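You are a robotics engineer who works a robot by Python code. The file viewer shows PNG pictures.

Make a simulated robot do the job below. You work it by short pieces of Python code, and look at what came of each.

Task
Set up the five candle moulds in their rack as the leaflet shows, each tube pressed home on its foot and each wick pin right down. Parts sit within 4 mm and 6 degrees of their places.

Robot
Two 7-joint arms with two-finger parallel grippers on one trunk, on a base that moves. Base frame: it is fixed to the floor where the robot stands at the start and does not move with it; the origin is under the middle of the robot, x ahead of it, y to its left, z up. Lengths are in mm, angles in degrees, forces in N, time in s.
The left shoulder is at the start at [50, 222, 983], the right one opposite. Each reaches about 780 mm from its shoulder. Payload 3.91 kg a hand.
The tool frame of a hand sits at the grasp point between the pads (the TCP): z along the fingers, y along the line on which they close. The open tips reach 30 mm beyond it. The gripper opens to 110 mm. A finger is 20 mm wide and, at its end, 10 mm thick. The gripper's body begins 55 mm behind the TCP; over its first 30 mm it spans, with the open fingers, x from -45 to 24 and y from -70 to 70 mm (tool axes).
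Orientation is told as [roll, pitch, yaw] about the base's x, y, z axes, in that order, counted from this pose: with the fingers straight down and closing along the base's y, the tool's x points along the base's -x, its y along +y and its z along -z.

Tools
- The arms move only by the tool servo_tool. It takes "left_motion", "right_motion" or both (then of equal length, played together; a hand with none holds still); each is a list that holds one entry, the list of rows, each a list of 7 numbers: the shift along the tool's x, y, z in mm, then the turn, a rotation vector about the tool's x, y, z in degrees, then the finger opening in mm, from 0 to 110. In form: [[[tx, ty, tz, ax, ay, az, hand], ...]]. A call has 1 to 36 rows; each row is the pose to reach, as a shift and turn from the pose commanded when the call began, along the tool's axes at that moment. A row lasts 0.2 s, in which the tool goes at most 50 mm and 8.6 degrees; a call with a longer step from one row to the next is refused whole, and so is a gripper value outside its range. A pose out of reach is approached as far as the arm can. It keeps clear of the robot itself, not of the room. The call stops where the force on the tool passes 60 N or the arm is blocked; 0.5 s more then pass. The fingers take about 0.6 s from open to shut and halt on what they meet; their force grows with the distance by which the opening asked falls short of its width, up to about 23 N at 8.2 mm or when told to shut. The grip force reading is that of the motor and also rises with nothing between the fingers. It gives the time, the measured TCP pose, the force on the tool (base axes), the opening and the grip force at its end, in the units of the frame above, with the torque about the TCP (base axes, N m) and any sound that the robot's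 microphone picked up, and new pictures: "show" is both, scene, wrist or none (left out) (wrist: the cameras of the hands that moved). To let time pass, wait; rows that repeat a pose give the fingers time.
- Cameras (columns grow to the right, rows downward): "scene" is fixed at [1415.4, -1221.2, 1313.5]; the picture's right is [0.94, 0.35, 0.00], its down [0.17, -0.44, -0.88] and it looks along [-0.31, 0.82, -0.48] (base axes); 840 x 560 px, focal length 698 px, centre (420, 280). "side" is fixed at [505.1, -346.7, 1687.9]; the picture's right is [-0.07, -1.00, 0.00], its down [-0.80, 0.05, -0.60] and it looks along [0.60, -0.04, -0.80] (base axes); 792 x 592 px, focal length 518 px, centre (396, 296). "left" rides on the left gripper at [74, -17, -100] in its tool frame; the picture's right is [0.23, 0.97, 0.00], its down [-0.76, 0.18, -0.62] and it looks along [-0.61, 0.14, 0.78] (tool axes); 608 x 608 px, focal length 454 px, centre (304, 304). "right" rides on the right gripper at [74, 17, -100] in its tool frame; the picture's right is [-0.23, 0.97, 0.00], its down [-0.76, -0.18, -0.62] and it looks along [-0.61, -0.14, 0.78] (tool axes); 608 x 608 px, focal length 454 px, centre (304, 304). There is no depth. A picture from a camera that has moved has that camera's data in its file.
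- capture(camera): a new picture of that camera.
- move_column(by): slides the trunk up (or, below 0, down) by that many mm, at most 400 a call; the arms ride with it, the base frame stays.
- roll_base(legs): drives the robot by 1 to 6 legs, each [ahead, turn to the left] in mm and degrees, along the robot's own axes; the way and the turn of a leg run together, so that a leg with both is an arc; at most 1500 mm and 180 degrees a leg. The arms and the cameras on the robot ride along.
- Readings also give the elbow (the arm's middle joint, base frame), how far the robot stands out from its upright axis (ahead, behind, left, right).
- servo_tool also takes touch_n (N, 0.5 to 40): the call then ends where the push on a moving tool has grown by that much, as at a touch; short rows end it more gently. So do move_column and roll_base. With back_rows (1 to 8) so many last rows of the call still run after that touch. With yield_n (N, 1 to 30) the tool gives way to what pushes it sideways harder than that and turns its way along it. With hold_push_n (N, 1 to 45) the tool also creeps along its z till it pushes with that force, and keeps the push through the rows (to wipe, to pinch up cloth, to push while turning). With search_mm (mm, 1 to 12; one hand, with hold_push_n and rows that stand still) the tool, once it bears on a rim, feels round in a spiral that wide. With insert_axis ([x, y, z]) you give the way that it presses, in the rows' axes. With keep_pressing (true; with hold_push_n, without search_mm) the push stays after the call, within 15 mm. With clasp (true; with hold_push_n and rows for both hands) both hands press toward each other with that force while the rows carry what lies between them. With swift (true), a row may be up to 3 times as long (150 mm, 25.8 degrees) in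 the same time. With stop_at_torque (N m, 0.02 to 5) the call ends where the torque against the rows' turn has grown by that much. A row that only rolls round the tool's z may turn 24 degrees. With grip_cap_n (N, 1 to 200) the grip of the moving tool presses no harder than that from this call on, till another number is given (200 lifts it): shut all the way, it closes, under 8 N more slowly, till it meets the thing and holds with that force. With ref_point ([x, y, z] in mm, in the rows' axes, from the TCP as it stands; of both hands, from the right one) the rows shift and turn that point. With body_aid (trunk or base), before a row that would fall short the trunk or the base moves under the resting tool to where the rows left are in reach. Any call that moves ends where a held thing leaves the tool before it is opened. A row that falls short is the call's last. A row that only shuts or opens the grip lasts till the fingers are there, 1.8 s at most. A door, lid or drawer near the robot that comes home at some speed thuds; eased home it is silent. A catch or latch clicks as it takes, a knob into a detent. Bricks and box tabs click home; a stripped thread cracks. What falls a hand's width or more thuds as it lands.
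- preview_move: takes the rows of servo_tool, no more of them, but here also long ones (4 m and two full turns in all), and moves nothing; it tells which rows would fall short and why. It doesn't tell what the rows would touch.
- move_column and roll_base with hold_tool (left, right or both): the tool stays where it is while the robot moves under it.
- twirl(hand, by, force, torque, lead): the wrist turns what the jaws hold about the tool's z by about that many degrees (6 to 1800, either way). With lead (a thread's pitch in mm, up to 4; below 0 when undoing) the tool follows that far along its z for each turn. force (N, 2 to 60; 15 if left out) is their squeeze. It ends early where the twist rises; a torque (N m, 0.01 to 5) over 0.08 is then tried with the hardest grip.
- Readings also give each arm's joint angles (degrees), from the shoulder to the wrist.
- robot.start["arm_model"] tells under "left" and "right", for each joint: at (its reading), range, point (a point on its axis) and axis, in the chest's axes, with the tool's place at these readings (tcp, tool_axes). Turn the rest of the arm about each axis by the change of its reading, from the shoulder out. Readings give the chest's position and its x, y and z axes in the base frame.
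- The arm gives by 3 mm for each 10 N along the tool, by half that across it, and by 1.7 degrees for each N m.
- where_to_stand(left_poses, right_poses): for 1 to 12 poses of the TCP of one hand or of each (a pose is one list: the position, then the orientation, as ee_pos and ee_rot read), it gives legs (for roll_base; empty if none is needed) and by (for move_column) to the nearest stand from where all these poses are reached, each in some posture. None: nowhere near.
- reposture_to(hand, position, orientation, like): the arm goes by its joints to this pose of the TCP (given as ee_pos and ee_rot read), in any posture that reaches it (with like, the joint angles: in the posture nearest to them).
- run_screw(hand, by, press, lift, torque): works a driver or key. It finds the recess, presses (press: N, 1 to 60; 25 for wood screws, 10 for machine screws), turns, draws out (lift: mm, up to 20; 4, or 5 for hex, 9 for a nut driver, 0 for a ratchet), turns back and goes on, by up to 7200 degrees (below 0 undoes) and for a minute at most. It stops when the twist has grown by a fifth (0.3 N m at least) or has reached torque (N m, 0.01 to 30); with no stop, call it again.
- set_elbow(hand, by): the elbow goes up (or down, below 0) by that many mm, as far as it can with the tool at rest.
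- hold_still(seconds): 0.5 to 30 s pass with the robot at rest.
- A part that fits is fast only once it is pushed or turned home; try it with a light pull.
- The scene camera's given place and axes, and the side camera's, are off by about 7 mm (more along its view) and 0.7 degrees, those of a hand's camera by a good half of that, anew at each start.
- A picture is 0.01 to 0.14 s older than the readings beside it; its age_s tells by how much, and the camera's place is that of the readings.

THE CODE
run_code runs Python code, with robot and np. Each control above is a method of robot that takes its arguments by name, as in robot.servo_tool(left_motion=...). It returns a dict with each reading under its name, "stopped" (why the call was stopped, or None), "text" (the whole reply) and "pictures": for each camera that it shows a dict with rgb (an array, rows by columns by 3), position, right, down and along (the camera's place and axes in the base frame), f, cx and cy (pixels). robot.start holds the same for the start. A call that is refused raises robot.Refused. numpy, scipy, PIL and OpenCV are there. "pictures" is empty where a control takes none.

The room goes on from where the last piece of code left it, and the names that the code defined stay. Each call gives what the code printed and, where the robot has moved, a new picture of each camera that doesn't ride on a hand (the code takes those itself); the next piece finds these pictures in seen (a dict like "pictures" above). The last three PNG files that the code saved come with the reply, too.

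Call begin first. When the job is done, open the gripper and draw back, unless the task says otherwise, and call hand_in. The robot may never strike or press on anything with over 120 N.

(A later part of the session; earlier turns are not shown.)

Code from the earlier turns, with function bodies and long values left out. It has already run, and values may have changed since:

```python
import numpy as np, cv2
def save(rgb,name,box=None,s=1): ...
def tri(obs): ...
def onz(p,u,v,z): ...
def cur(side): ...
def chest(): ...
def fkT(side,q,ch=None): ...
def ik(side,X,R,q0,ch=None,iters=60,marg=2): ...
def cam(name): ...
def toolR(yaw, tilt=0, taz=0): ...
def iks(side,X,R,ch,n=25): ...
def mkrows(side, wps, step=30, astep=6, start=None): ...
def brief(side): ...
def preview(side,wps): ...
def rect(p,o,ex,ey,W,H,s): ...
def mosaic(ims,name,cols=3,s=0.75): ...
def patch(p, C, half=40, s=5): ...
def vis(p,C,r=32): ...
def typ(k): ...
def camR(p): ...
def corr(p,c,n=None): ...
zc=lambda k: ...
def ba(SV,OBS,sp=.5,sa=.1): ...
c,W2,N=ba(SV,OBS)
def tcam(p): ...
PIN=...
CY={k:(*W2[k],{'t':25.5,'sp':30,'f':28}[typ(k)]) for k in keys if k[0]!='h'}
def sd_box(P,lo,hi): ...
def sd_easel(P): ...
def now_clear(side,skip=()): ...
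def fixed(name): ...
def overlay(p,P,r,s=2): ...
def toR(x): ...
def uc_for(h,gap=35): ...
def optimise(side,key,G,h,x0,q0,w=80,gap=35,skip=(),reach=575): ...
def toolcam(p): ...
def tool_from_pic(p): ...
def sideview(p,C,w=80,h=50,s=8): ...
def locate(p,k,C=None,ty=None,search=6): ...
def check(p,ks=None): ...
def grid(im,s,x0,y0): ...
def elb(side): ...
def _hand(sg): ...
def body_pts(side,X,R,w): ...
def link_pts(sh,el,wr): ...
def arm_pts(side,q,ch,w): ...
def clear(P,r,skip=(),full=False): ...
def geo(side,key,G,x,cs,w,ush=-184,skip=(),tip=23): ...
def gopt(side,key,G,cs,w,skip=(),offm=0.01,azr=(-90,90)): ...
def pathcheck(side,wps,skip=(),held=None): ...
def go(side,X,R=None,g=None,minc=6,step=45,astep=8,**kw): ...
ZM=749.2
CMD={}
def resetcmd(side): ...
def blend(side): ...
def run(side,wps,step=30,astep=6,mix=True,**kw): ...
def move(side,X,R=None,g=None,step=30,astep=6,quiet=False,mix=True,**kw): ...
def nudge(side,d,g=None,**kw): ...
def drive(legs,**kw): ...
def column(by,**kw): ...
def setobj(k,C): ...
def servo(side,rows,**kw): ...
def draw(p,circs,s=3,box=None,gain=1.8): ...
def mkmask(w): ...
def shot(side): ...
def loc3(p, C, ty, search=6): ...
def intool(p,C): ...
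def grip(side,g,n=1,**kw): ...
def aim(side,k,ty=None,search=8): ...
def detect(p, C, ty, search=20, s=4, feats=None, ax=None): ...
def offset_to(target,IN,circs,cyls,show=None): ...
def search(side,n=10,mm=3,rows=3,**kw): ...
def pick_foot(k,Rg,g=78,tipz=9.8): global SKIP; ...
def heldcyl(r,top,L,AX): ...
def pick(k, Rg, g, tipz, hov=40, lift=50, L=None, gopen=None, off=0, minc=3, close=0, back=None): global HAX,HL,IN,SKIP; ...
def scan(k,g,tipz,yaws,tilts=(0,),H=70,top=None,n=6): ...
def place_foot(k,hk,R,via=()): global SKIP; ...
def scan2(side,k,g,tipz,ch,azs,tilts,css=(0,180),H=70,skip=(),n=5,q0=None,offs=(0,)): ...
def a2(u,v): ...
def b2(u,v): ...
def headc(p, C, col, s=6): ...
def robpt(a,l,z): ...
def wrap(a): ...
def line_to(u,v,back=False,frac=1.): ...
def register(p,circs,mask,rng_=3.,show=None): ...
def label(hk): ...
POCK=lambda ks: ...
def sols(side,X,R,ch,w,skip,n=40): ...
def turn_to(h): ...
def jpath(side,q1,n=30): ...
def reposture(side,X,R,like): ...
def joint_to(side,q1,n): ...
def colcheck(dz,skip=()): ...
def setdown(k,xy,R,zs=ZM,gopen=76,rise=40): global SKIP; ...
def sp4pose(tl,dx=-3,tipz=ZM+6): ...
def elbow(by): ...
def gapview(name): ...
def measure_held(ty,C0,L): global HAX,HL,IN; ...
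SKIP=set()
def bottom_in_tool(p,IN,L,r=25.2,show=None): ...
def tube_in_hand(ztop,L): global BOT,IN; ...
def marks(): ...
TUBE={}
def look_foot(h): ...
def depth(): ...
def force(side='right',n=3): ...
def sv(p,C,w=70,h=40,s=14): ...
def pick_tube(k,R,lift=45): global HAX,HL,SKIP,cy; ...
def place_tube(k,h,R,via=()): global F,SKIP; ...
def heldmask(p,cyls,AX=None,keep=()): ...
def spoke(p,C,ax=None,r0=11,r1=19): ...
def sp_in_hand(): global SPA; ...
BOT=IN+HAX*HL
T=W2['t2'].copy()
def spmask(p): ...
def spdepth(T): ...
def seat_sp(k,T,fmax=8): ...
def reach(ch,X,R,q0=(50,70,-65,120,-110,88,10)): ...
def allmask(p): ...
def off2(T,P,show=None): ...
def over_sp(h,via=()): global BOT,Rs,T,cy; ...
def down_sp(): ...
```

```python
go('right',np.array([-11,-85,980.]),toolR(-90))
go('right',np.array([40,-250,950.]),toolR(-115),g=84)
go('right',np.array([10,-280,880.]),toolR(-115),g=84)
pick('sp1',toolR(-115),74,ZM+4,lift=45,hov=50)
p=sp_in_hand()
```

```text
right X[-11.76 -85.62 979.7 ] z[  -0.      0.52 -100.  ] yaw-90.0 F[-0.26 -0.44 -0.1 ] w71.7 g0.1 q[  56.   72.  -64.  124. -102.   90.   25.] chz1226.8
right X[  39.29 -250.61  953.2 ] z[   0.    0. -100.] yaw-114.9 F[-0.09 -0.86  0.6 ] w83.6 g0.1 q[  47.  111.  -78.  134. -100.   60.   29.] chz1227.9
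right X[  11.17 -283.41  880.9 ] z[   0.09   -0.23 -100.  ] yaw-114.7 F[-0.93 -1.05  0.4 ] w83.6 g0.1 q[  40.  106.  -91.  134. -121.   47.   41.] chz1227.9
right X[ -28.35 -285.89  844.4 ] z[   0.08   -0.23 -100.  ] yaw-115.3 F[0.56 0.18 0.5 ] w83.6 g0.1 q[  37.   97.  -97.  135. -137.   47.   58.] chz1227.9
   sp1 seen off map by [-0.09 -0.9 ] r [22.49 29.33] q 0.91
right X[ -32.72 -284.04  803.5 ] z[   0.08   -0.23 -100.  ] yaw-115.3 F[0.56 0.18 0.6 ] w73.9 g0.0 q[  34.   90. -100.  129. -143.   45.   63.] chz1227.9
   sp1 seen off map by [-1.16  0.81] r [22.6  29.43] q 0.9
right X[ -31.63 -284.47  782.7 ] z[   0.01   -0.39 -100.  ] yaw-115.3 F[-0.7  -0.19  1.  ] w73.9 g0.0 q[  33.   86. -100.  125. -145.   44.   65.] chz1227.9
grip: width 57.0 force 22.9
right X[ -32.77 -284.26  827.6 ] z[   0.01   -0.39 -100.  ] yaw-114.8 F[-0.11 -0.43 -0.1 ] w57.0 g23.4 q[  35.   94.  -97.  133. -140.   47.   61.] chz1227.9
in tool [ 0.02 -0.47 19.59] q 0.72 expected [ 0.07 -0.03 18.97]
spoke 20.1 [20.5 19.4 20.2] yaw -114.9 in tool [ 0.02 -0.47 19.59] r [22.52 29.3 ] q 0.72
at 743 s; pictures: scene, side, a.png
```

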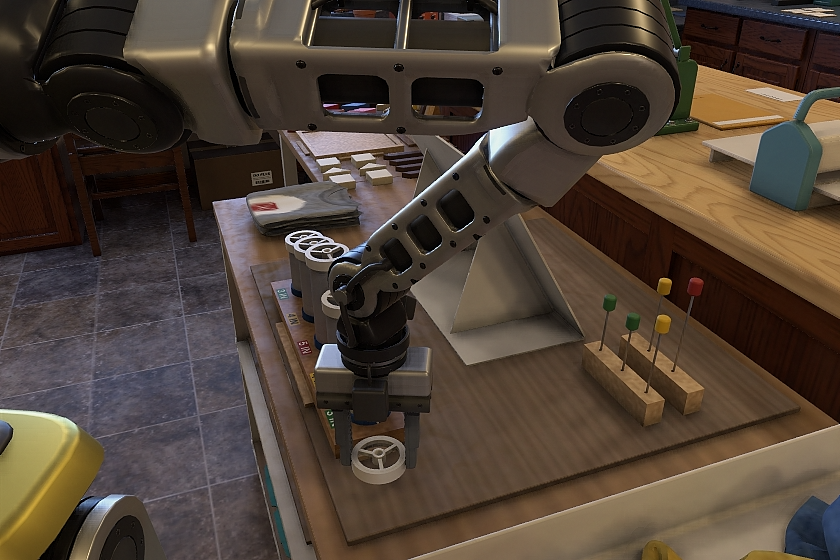

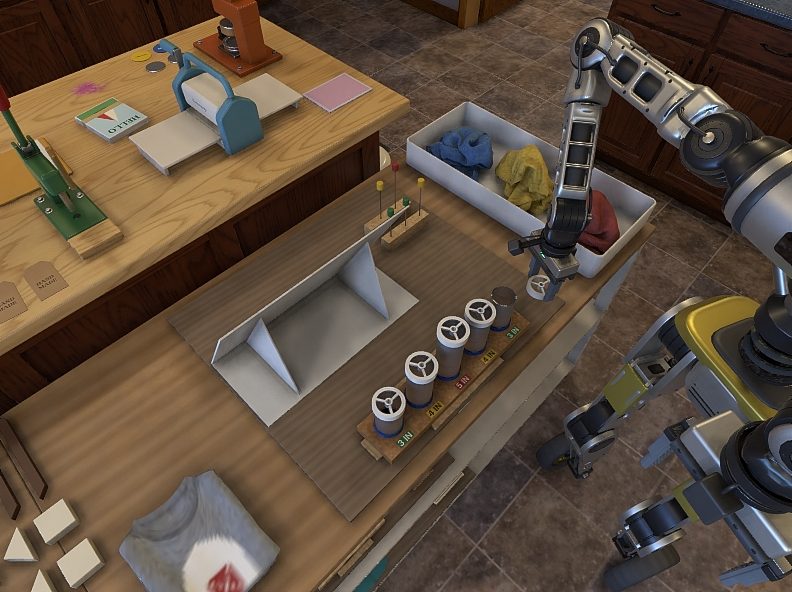

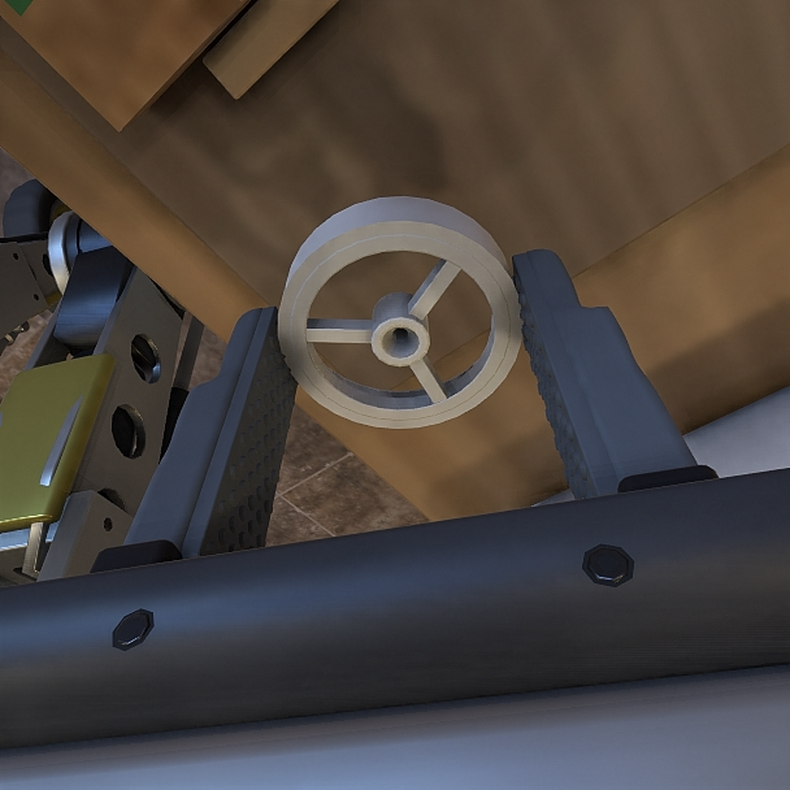

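```python
go('right',np.array([15,-275,880.]),toolR(-112))
over_sp('h4',via=[(30,-230,950)])
e=off2(T,BOT,'b.png')
```

```text
right X[  14.11 -276.14  878.4 ] z[  -0.2    -0.49 -100.  ] yaw-112.1 F[ 0.    1.06 -0.3 ] w57.0 g23.2 q[  40.  105.  -90.  133. -119.   48.   38.] chz1225.2
place yaw -104.93362207240278
right X[  31.26 -231.13  950.4 ] z[   0.17   -0.05 -100.  ] yaw-105.0 F[0.06 1.28 0.4 ] w57.0 g23.2 q[  46.  106.  -74.  135. -101.   63.   24.] chz1225.3
right X[ -10.13 -165.58  961.6 ] z[   0.29   -0.26 -100.  ] yaw-105.2 F[ 0.39 -0.61 -0.4 ] w57.0 g22.8 q[  49.   90.  -67.  135. -103.   78.   38.] chz1225.3
(array([ -11.04, -167.98,  857.2 ]), array([24.56]), np.float64(0.6666666666666666)) (array([-0.68, -0.04, -0.06]), 31)
tube top off pocket by [ 0.2 -0.6  0. ]
right X[ -10.45 -166.09  906.3 ] z[   0.12   -0.21 -100.  ] yaw-105.1 F[ 0.09  0.86 -0.2 ] w57.0 g23.0 q[  42.   86.  -72.  131. -112.   71.   40.] chz1225.3
  to target [ -0.48  -1.42 -16.94] n 29 readings [  0.5   -1.32 -15.96]
at 747 s; pictures: scene, side, a.png, b.png
```

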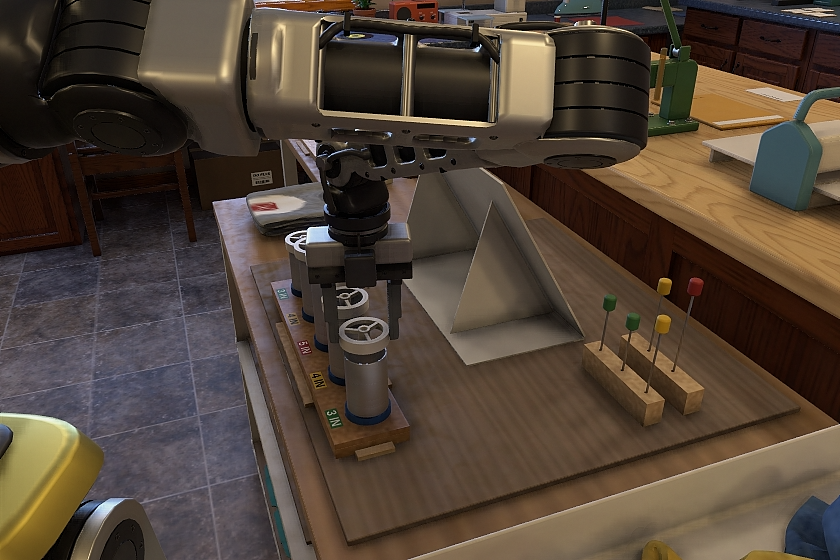

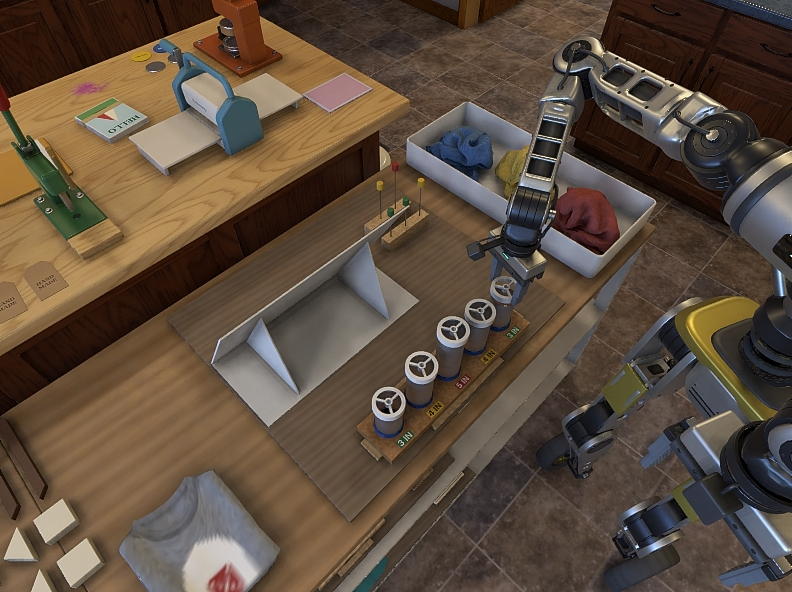

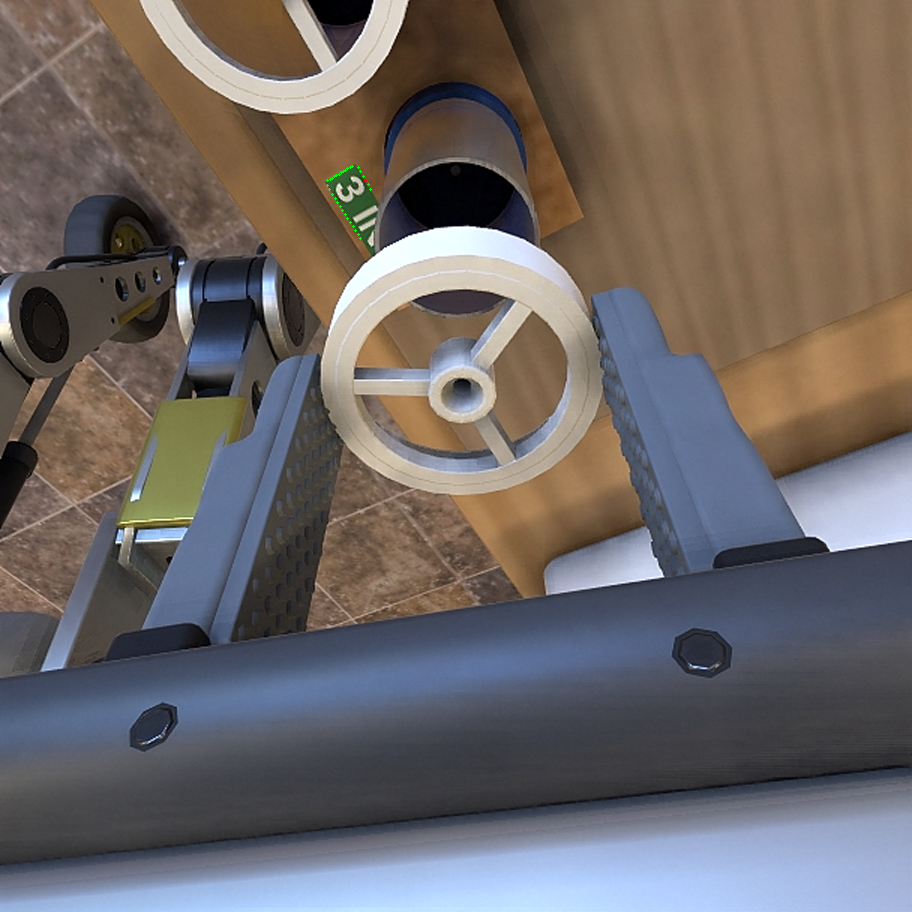

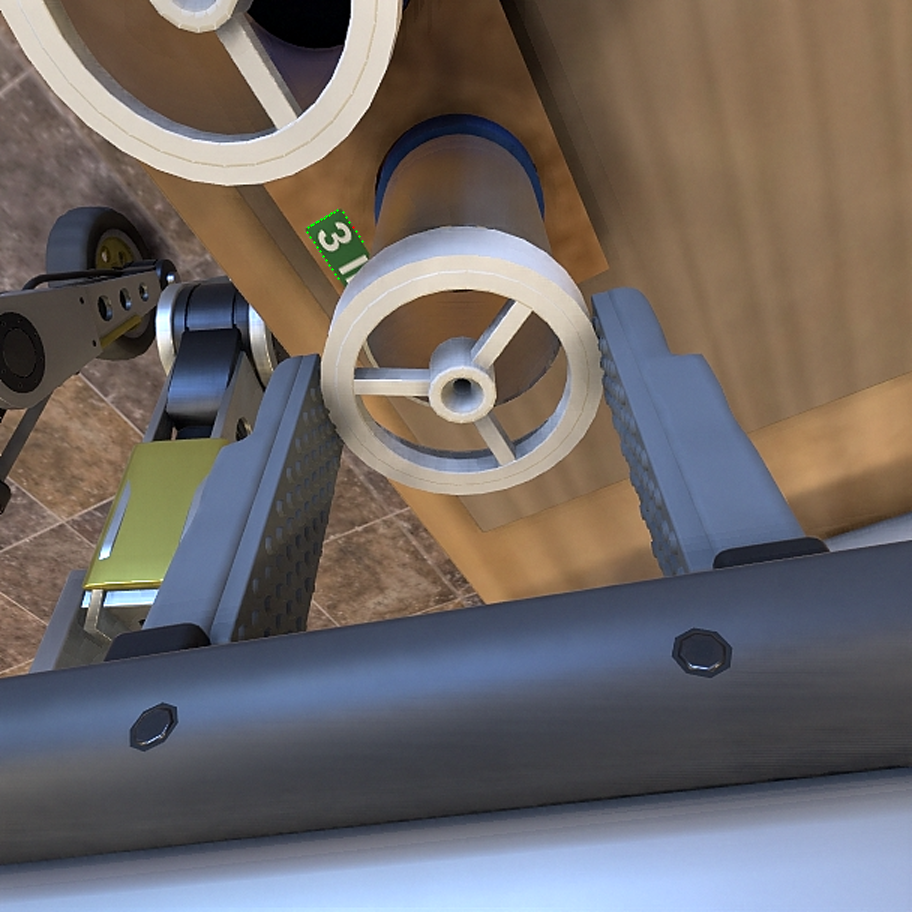

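```python
down_sp();seat_sp('sp1',T)
```

```text
to target [ -0.48  -1.42 -16.94] n 29 readings [  0.5   -1.32 -15.96]
  to target [-0.28  1.2  -4.9 ] n 27 readings [ 0.13  0.13 -4.71]
  to target [-0.64 -0.24 -4.6 ] n 29 readings [ 1.12  0.16 -3.7 ]
  !! stopped in row 15 (right hand): the force on the tool changed by as much as was asked; the commanded pose now  {}
right X[  -9.44 -166.45  882.1 ] z[   0.12   -0.21 -100.  ] yaw-105.1 F[-0.6  -0.68  0.3 ] w57.0 g22.7 q[  40.   84.  -73.  128. -116.   68.   40.] chz1225.3
depth 8.562736946503833
   depth 8.6 F [-0.08  0.04  2.83] 
   depth 8.6 F [-0.12 -0.45  5.4 ] 
   depth 8.7 F [ 0.21 -0.77  8.16] 
grip: width 71.9 force 0.0
right X[ -10.2  -165.51  922.8 ] z[   0.12   -0.21 -100.  ] yaw-105.1 F[ 0.42  0.03 -0.2 ] w71.9 g0.1 q[  43.   87.  -69.  133. -110.   73.   39.] chz1225.3
spider (array([ -11.15, -167.76,  863.03]), np.float64(0.9375)) (array([ -11.33, -168.13,  862.2 ]), array([22.6 , 29.45]), np.float64(0.9375)) (30.37969381683116, array([30.9, 29.9, 30.4]))
at 758 s; pictures: scene, side, b.png, a.png
```

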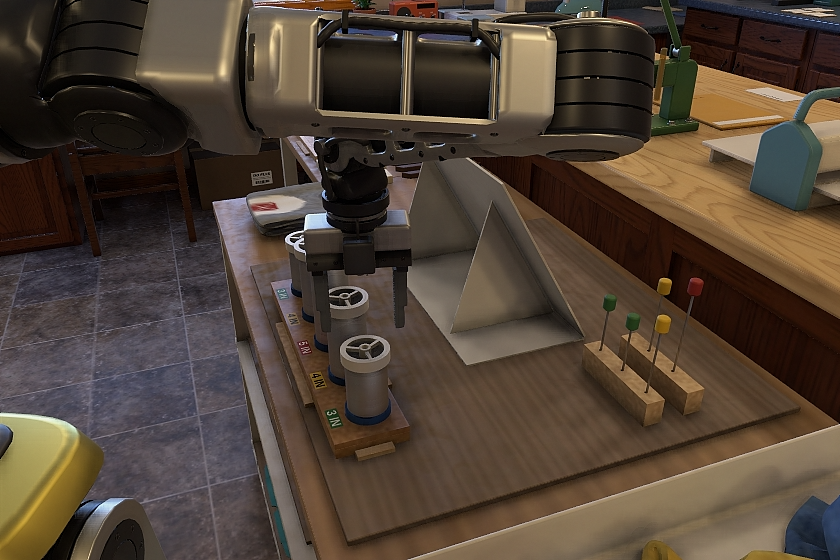

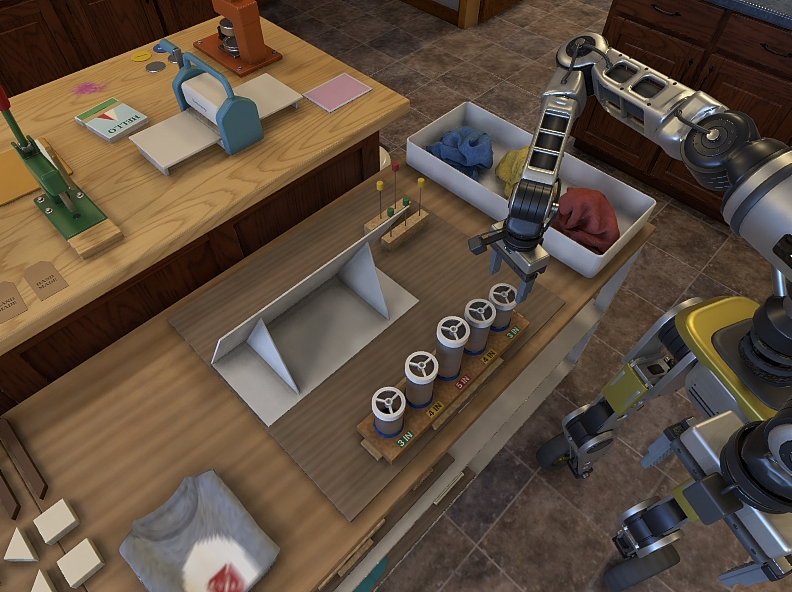

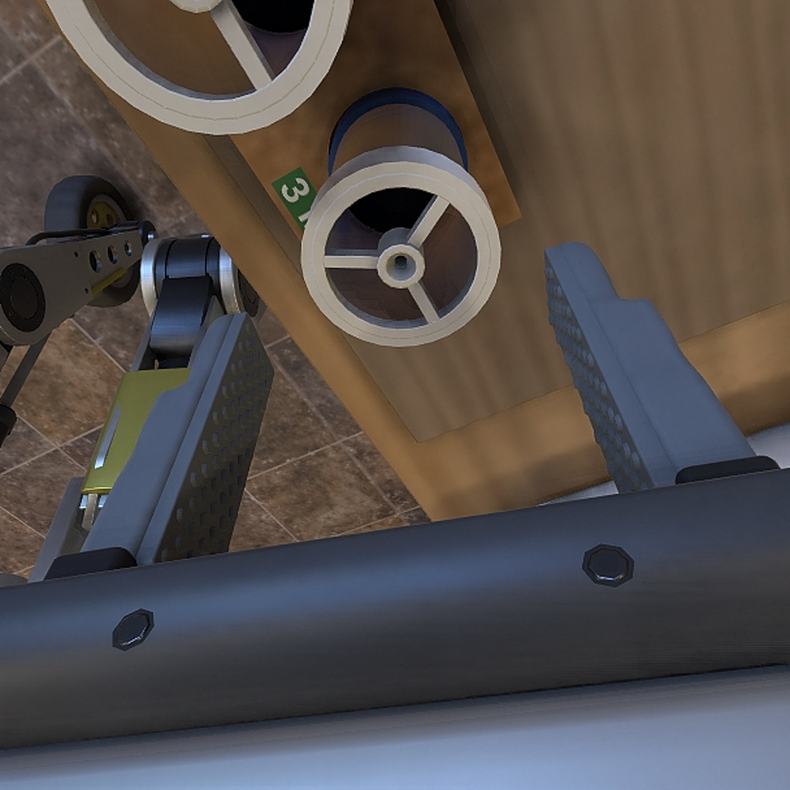

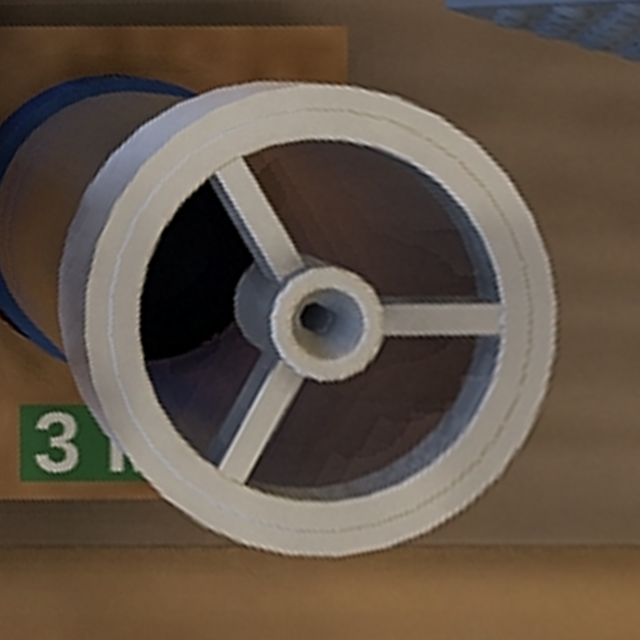

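```python
SPD={'h0':'sp0','h1':'sp2','h2':'sp3','h3':'sp4','h4':'sp1'}
for h,k in SPD.items(): setobj(k,np.r_[W2[h][:2],W2[TUBE[h]][2]+5.7])
go('right',np.array([10,-170,990.]),toolR(-105))
go('right',np.array([200,-230,1000.]),toolR(-125),g=40)
for k in PIN: scan(k,40,PIN[k][2]-7,(-155,-140,-125,-110,-90),n=5)
```

```text
right X[   8.83 -170.69  990.5 ] z[   0.12   -0.21 -100.  ] yaw-105.1 F[-0.41 -0.17  0.3 ] w71.9 g0.0 q[ 49.  94. -62. 134. -97.  80.  32.] chz1225.3
right X[ 198.91 -229.09 1000.  ] z[  -0.83   -0.28 -100.  ] yaw-124.5 F[-0.34  0.83 -0.7 ] w39.9 g0.1 q[ 51. 101. -65.  98. -84.  76.   9.] chz1226.9
red -99.0 ik -155 0 [  69.   61.  -54.    8. -109.   82.  -14.]
red -99.0 ik -140 0 [  69.   61.  -54.    8. -109.   82.  -29.]
red -99.0 ik -125 0 [  69.   61.  -54.    8. -109.   82.  -44.]
red -99.0 ik -110 0 [  69.   61.  -54.    8. -109.   82.  -59.]
red -99.0 ik -90 0 [  69.   61.  -54.    8. -109.   82.  -79.]
y1 -99.0 ik -155 0 [  79.   54.  -56.    6. -116.   84.  -12.]
y1 -99.0 ik -140 0 [  79.   54.  -56.    6. -116.   84.  -27.]
y1 -99.0 ik -125 0 [  79.   54.  -56.    6. -116.   84.  -42.]
y1 -99.0 ik -110 0 [  79.   54.  -56.    6. -116.   84.  -57.]
y1 -99.0 ik -90 0 [  79.   54.  -56.    6. -116.   84.  -77.]
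y2 27.9 red -110 0 [ 46.  85. -70.  56. -79.  68. -35.]
y2 25.0 g2 -125 0 [ 46.  85. -70.  56. -79.  68. -20.]
y2 22.3 red -90 0 [ 46.  85. -70.  56. -79.  68. -55.]
y2 19.8 g2 -140 0 [ 46.  85. -70.  56. -79.  68.  -5.]
y2 16.5 g2 -155 0 [ 46.  85. -70.  56. -79.  68.  10.]
g1 23.3 y1 -90 0 [ 51.  66. -60.  43. -95.  75. -51.]
g1 22.8 y1 -110 0 [ 51.  66. -60.  43. -95.  75. -31.]
g1 21.9 g2 -125 0 [ 51.  66. -60.  43. -95.  75. -16.]
g1 16.1 g2 -140 0 [ 51.  66. -60.  43. -95.  75.  -1.]
g1 12.0 g2 -155 0 [ 51.  66. -60.  43. -95.  75.  14.]
g2 15.6 red -110 0 [ 47.  75. -66.  50. -86.  70. -32.]
g2 15.3 red -125 0 [ 47.  75. -66.  50. -86.  70. -17.]
g2 14.7 red -90 0 [ 47.  75. -66.  50. -86.  70. -52.]
g2 13.1 y2 -140 0 [ 47.  75. -66.  50. -86.  70.  -2.]
g2 8.3 y2 -155 0 [ 47.  75. -66.  50. -86.  70.  13.]
at 761 s; pictures: scene, side
```

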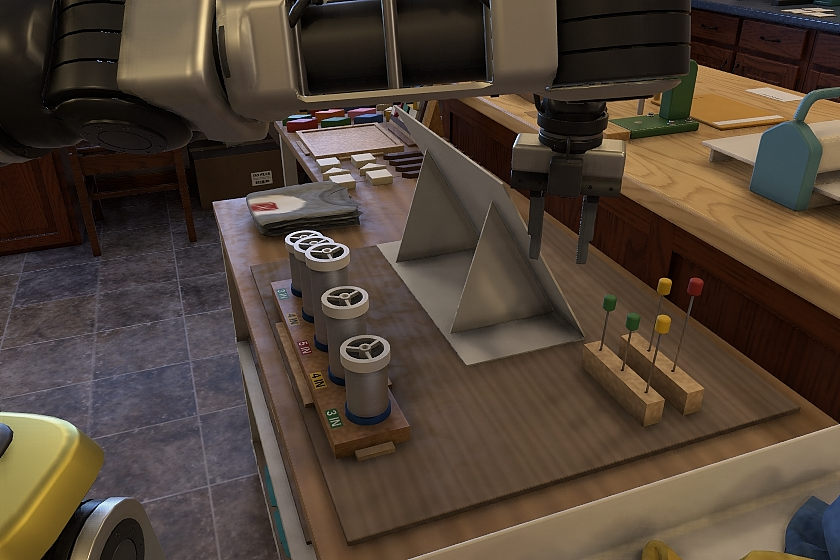

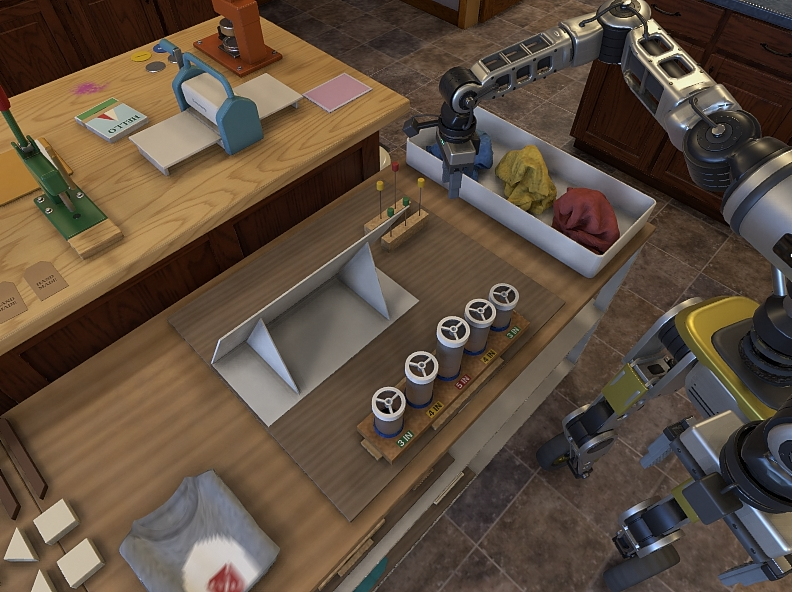

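```python
V=[]
for X,yw in(((310,-235,985),-50),((310,-255,985),-125),((300,-235,985),-190)):
    go('right',np.array(X,float),toolR(yw),g=60);V.append(shot('right'))
save(np.hstack([q['rgb'] for q in V]),'a.png')
for k in PIN:
    o=[(q,headc(q,np.array(PIN[k]),k[0])) for q in V];print(k,[None if b is None else (np.round(b[0],1),round(b[1])) for a,b in o])
```

```text
right X[ 311.31 -235.26  983.7 ] z[  -0.58    0.42 -100.  ] yaw-50.1 F[-0.18 -0.51 -0.3 ] w59.9 g0.1 q[ 52.  86. -59.  63. -89.  83. -88.] chz1226.9
right X[ 308.77 -253.42  984.2 ] z[   0.2     0.29 -100.  ] yaw-125.0 F[-0.64  0.03 -0.5 ] w59.9 g0.1 q[ 48.  89. -58.  65. -86.  81. -14.] chz1226.9
right X[ 299.78 -234.43  984.5 ] z[   0.2     0.14 -100.  ] yaw169.9 F[ 0.23 -0.34 -0.2 ] w59.9 g0.0 q[ 48.  88. -56.  67. -88.  82.  55.] chz1226.9
red [(array([411.7, 285.2]), 64), (array([447.9,  30.4]), 314), None]
y1 [(array([477.6, 166.7]), 310), None, (array([142.3,  10.6]), 136)]
y2 [(array([286.2, 242.7]), 298), (array([358. , 177.8]), 287), (array([386. ,  75.9]), 275)]
g1 [(array([389. ,  26.8]), 277), (array([179.1,   8.7]), 114), (array([183.1, 153.5]), 279)]
g2 [(array([331.6, 133.7]), 267), (array([272.8,  85.4]), 254), (array([273.7, 112.8]), 255)]
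at 768 s; pictures: scene, side, a.png
```

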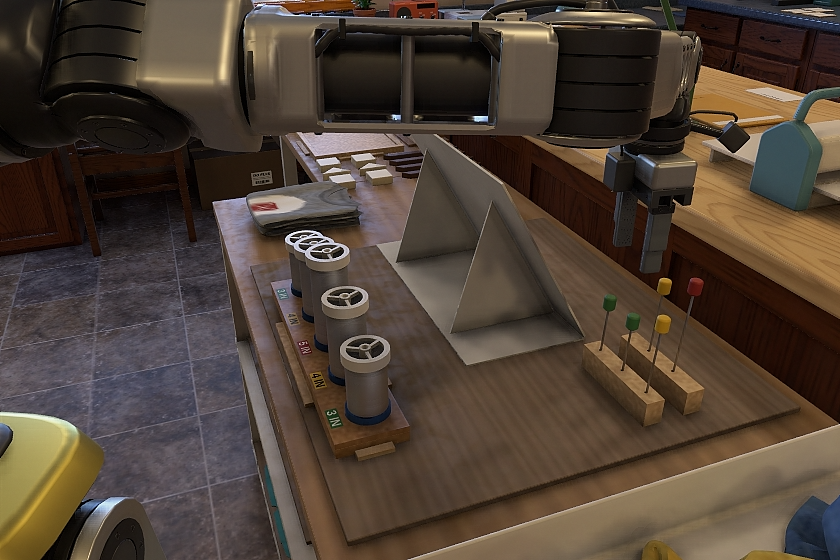

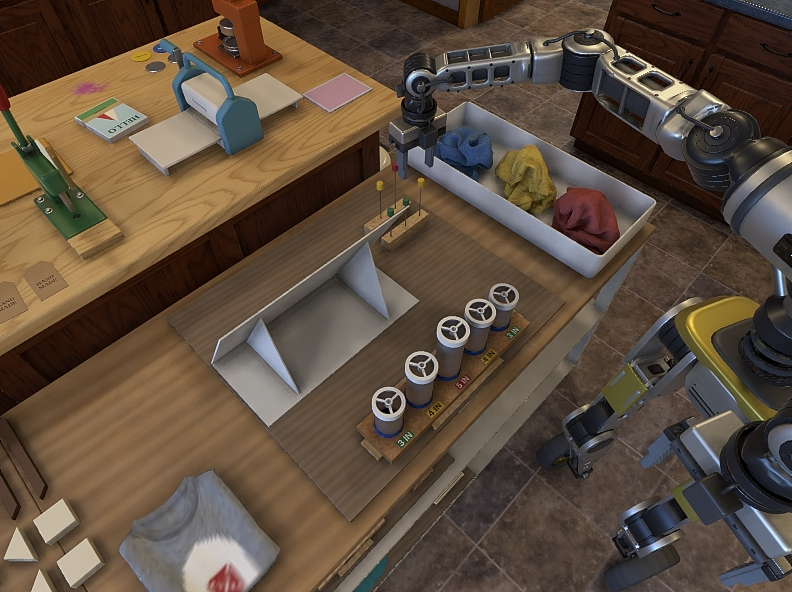

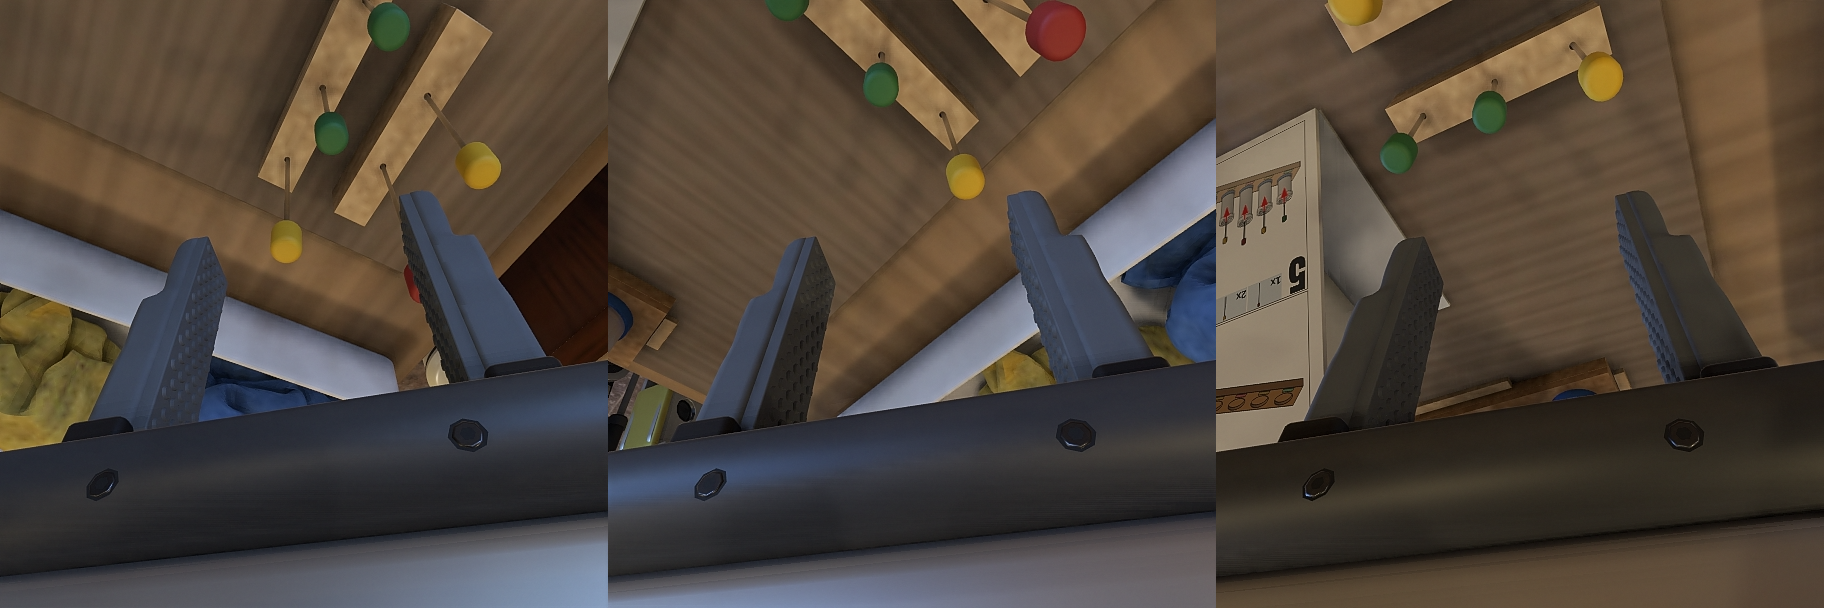

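```python
def ob(i,u,v):return (V[i],u,v)
print('y2',tri([ob(0,286.2,242.7),ob(1,358,177.8),ob(2,386,75.9)]))
print('g2',tri([ob(0,331.6,133.7),ob(1,272.8,85.4),ob(2,273.7,112.8)]))
print('g1',tri([ob(0,389,26.8),ob(2,183.1,153.5)]))
print('hole y2',tri([ob(0,287.5,160),ob(1,335,115.5),ob(2,357.5,45.5)]))
print('hole g2',tri([ob(0,323,89.5),ob(1,273.5,55),ob(2,279.5,82)]))
HO={'y2':(316,-274),'g2':(316,-223.4),'g1':(316,-173),'y1':(376,-198.2),'red':(376,-248.7)}
rows=[]
for q in V: rows.append(np.hstack([patch(q,(*HO[k],785),12,10) for k in HO]))
save(np.clip(np.vstack(rows)*1.4,0,255).astype(np.uint8),'a.png')
```

```text
y2 (array([ 320.23, -277.64,  884.35]), [0.8, 1.1, 1.4])
g2 (array([ 319.24, -225.73,  859.71]), [0.8, 1.0, 1.3])
g1 (array([ 319.42, -175.83,  859.58]), [0.9, 0.9])
hole y2 (array([ 316.17, -274.52,  783.33]), [1.0, 0.9, 1.3])
hole g2 (array([ 316.43, -224.04,  784.  ]), [0.9, 1.5, 1.5])
at 768 s; pictures: a.png
```

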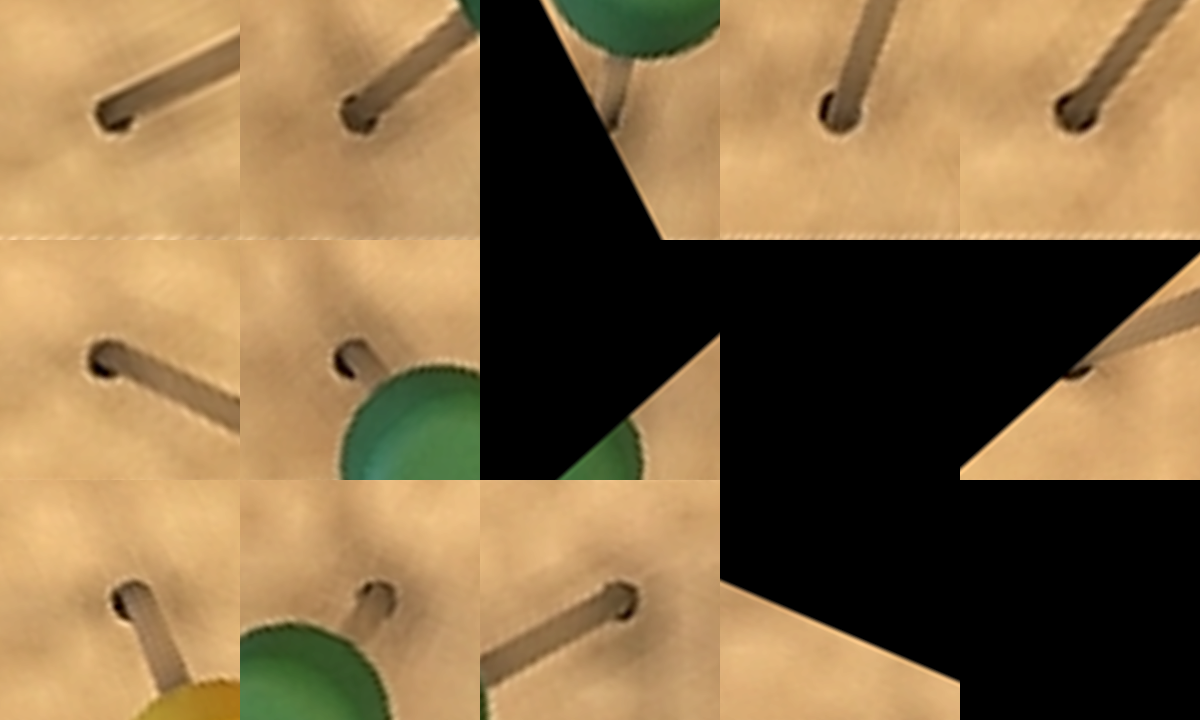

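```python
LEAN={'y2':(4.0,-3.1),'g2':(3.0,-2.2),'g1':(3.0,-2.3),'y1':(4.0,-3.1),'red':(5.0,-3.9)}
PIN['y2']=np.array([320.2,-277.6,884.6]);PIN['g2']=np.array([319.2,-225.9,859.4]);PIN['g1']=np.array([319.3,-175.6,859.4])
PIN['y1']=np.array([380.3,-201.4,884.8]);PIN['red']=np.array([381.2,-252.4,910.1])
for k,v in PIN.items():CY[k]=(v[0],v[1],v[2]+11,8.5)
def aimpin(k):
    p=shot('right');o=headc(p,PIN[k],k[0])
    if o is None or not 230<o[1]<380:save(p['rgb'],'a.png',s=1.3);raise RuntimeError(f'head not found {o}')
    C=onz(p,*o[0],PIN[k][2]);Xp,_=tool_from_pic(p);print('  ',k,'off map',(C-PIN[k])[:2],'area',round(o[1]));return C-Xp,p
def approach_pin(k,R):
    global SKIP
    X=PIN[k]+[-LEAN[k][0],-LEAN[k][1],23]
    go('right',X+[0,0,60],R,g=42);rel,p=aimpin(k);X[:2]=CMD['right'][0][:2]+rel[:2]-LEAN[k];SKIP={k}
    go('right',X+[0,0,24],R,g=42,mix=False,step=15);rel,p=aimpin(k);X[:2]=CMD['right'][0][:2]+rel[:2]-LEAN[k]
    go('right',X+[0,0,1],R,step=6,mix=False);rel,p=aimpin(k);e=rel[:2]-LEAN[k];print('  left over',e)
    nudge('right',(e[0]*.8,e[1]*.8,-1),quiet=True);rel,p=aimpin(k);print('  left over',rel[:2]-LEAN[k]);save(p['rgb'],'a.png',s=1.3)
Rpin=toolR(-128)
go('right',np.array([310,-260,985.]),Rpin,g=42)
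approach_pin('y2',Rpin)
```

```text
right X[ 308.84 -261.35  985.1 ] z[   0.11    0.14 -100.  ] yaw-127.7 F[-0.82 -1.68 -0.5 ] w41.9 g0.0 q[ 45.  90. -56.  65. -85.  80. -12.] chz1226.9
right X[ 316.77 -275.94  969.1 ] z[   0.    0. -100.] yaw-127.9 F[-0.12 -0.29  0.2 ] w41.9 g0.0 q[ 43.  90. -58.  62. -83.  77. -15.] chz1226.9
   y2 off map [-0.69  1.37] area 279
right X[ 314.92 -274.57  930.9 ] z[   0.    0. -100.] yaw-128.0 F[ 0.08 -0.07 -0.6 ] w41.9 g0.0 q[ 40.  87. -60.  60. -82.  72. -15.] chz1226.9
   y2 off map [-0.16 -0.54] area 283
right X[ 315.91 -273.45  908.5 ] z[   0.    0. -100.] yaw-127.9 F[-0.52 -0.74  0.1 ] w41.9 g0.0 q[ 38.  85. -60.  57. -81.  69. -16.] chz1226.9
   y2 off map [-0.71  0.21] area 286
  left over [-0.5  -0.33]
   y2 off map [0.19 0.79] area 293
  left over [-0.1  -0.54]
at 773 s; pictures: scene, side, a.png
```

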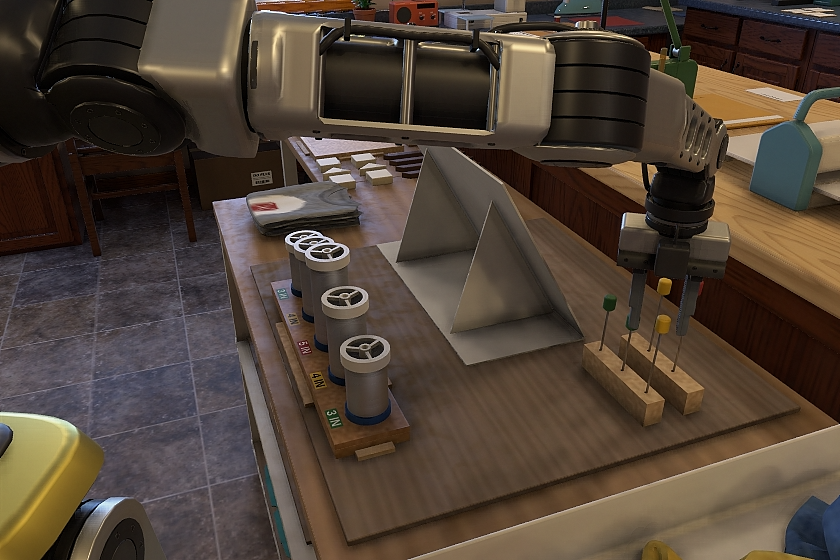

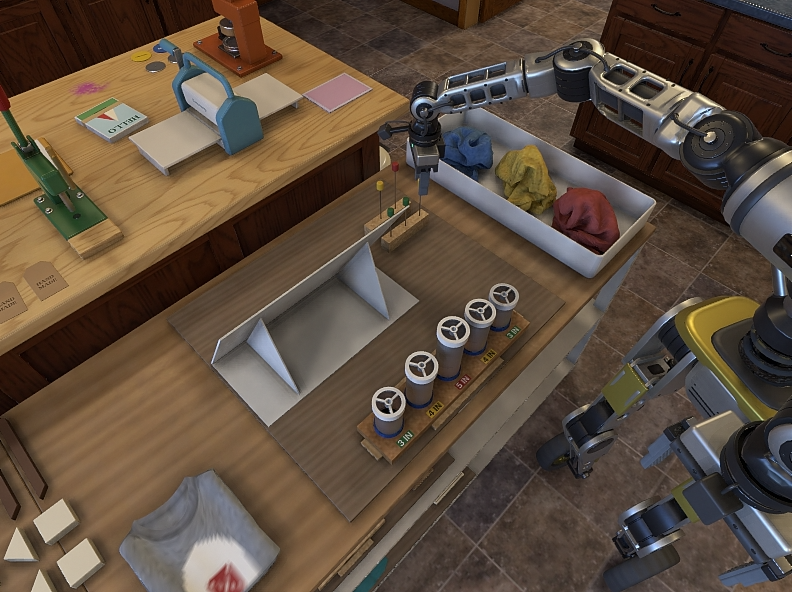

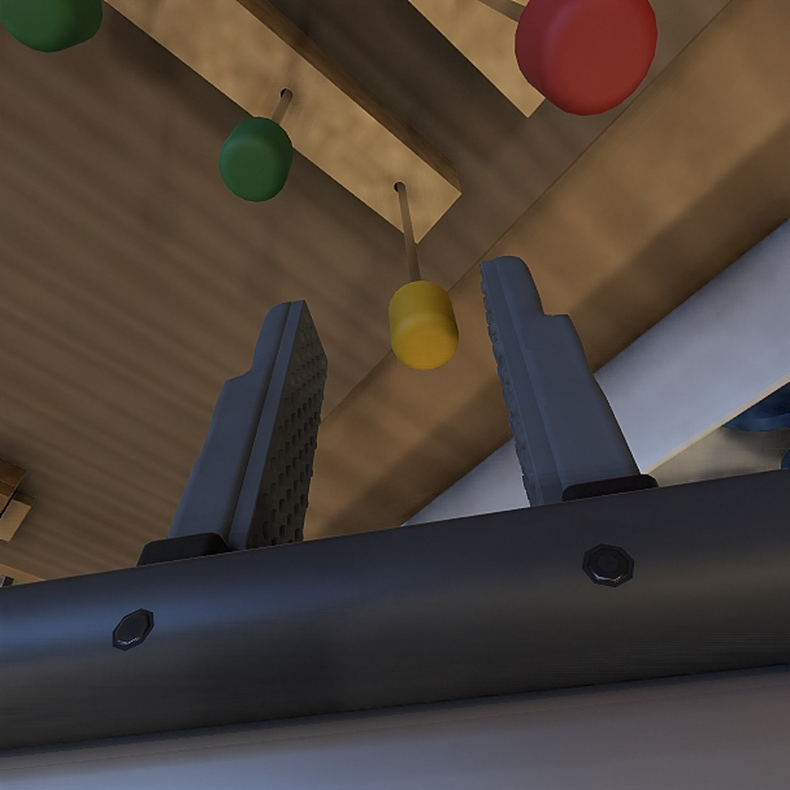

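```python
def close_lift(k,lift=60):
    X,R=CMD['right'][:2]
    run('right',[(X,R,g) for g in(34,28,24,21,18,15)],mix=False);grip('right',0);print('F',force())
    p=shot('right');Xg=(tool_from_pic(p)[0]+cur('right')[0])/2;save(p['rgb'],'a.png',s=1.3)
    r=nudge('right',(0,0,36),step=3,touch_n=5)
    if r['stopped']:raise RuntimeError('binds')
    nudge('right',(0,0,lift-36),step=12)
    return Xg
Xg=close_lift('y2',70);p=shot('right');save(p['rgb'],'b.png',s=1.5);print(Xg)
```

```text
grip: width 14.5 force 21.1
F [-0.09  0.24 -0.13]
right X[ 316.27 -272.43  944.7 ] z[   0.14   -0.11 -100.  ] yaw-128.0 F[0.3  0.94 0.2 ] w14.5 g21.2 q[ 41.  88. -58.  61. -82.  74. -15.] chz1226.9
right X[ 317.66 -271.92  978.1 ] z[   0.14   -0.11 -100.  ] yaw-128.0 F[ 0.38 -0.47 -0.5 ] w14.5 g21.5 q[ 43.  90. -56.  63. -84.  79. -14.] chz1226.9
[ 316.17 -273.35  907.33]
at 780 s; pictures: scene, side, a.png, b.png
```

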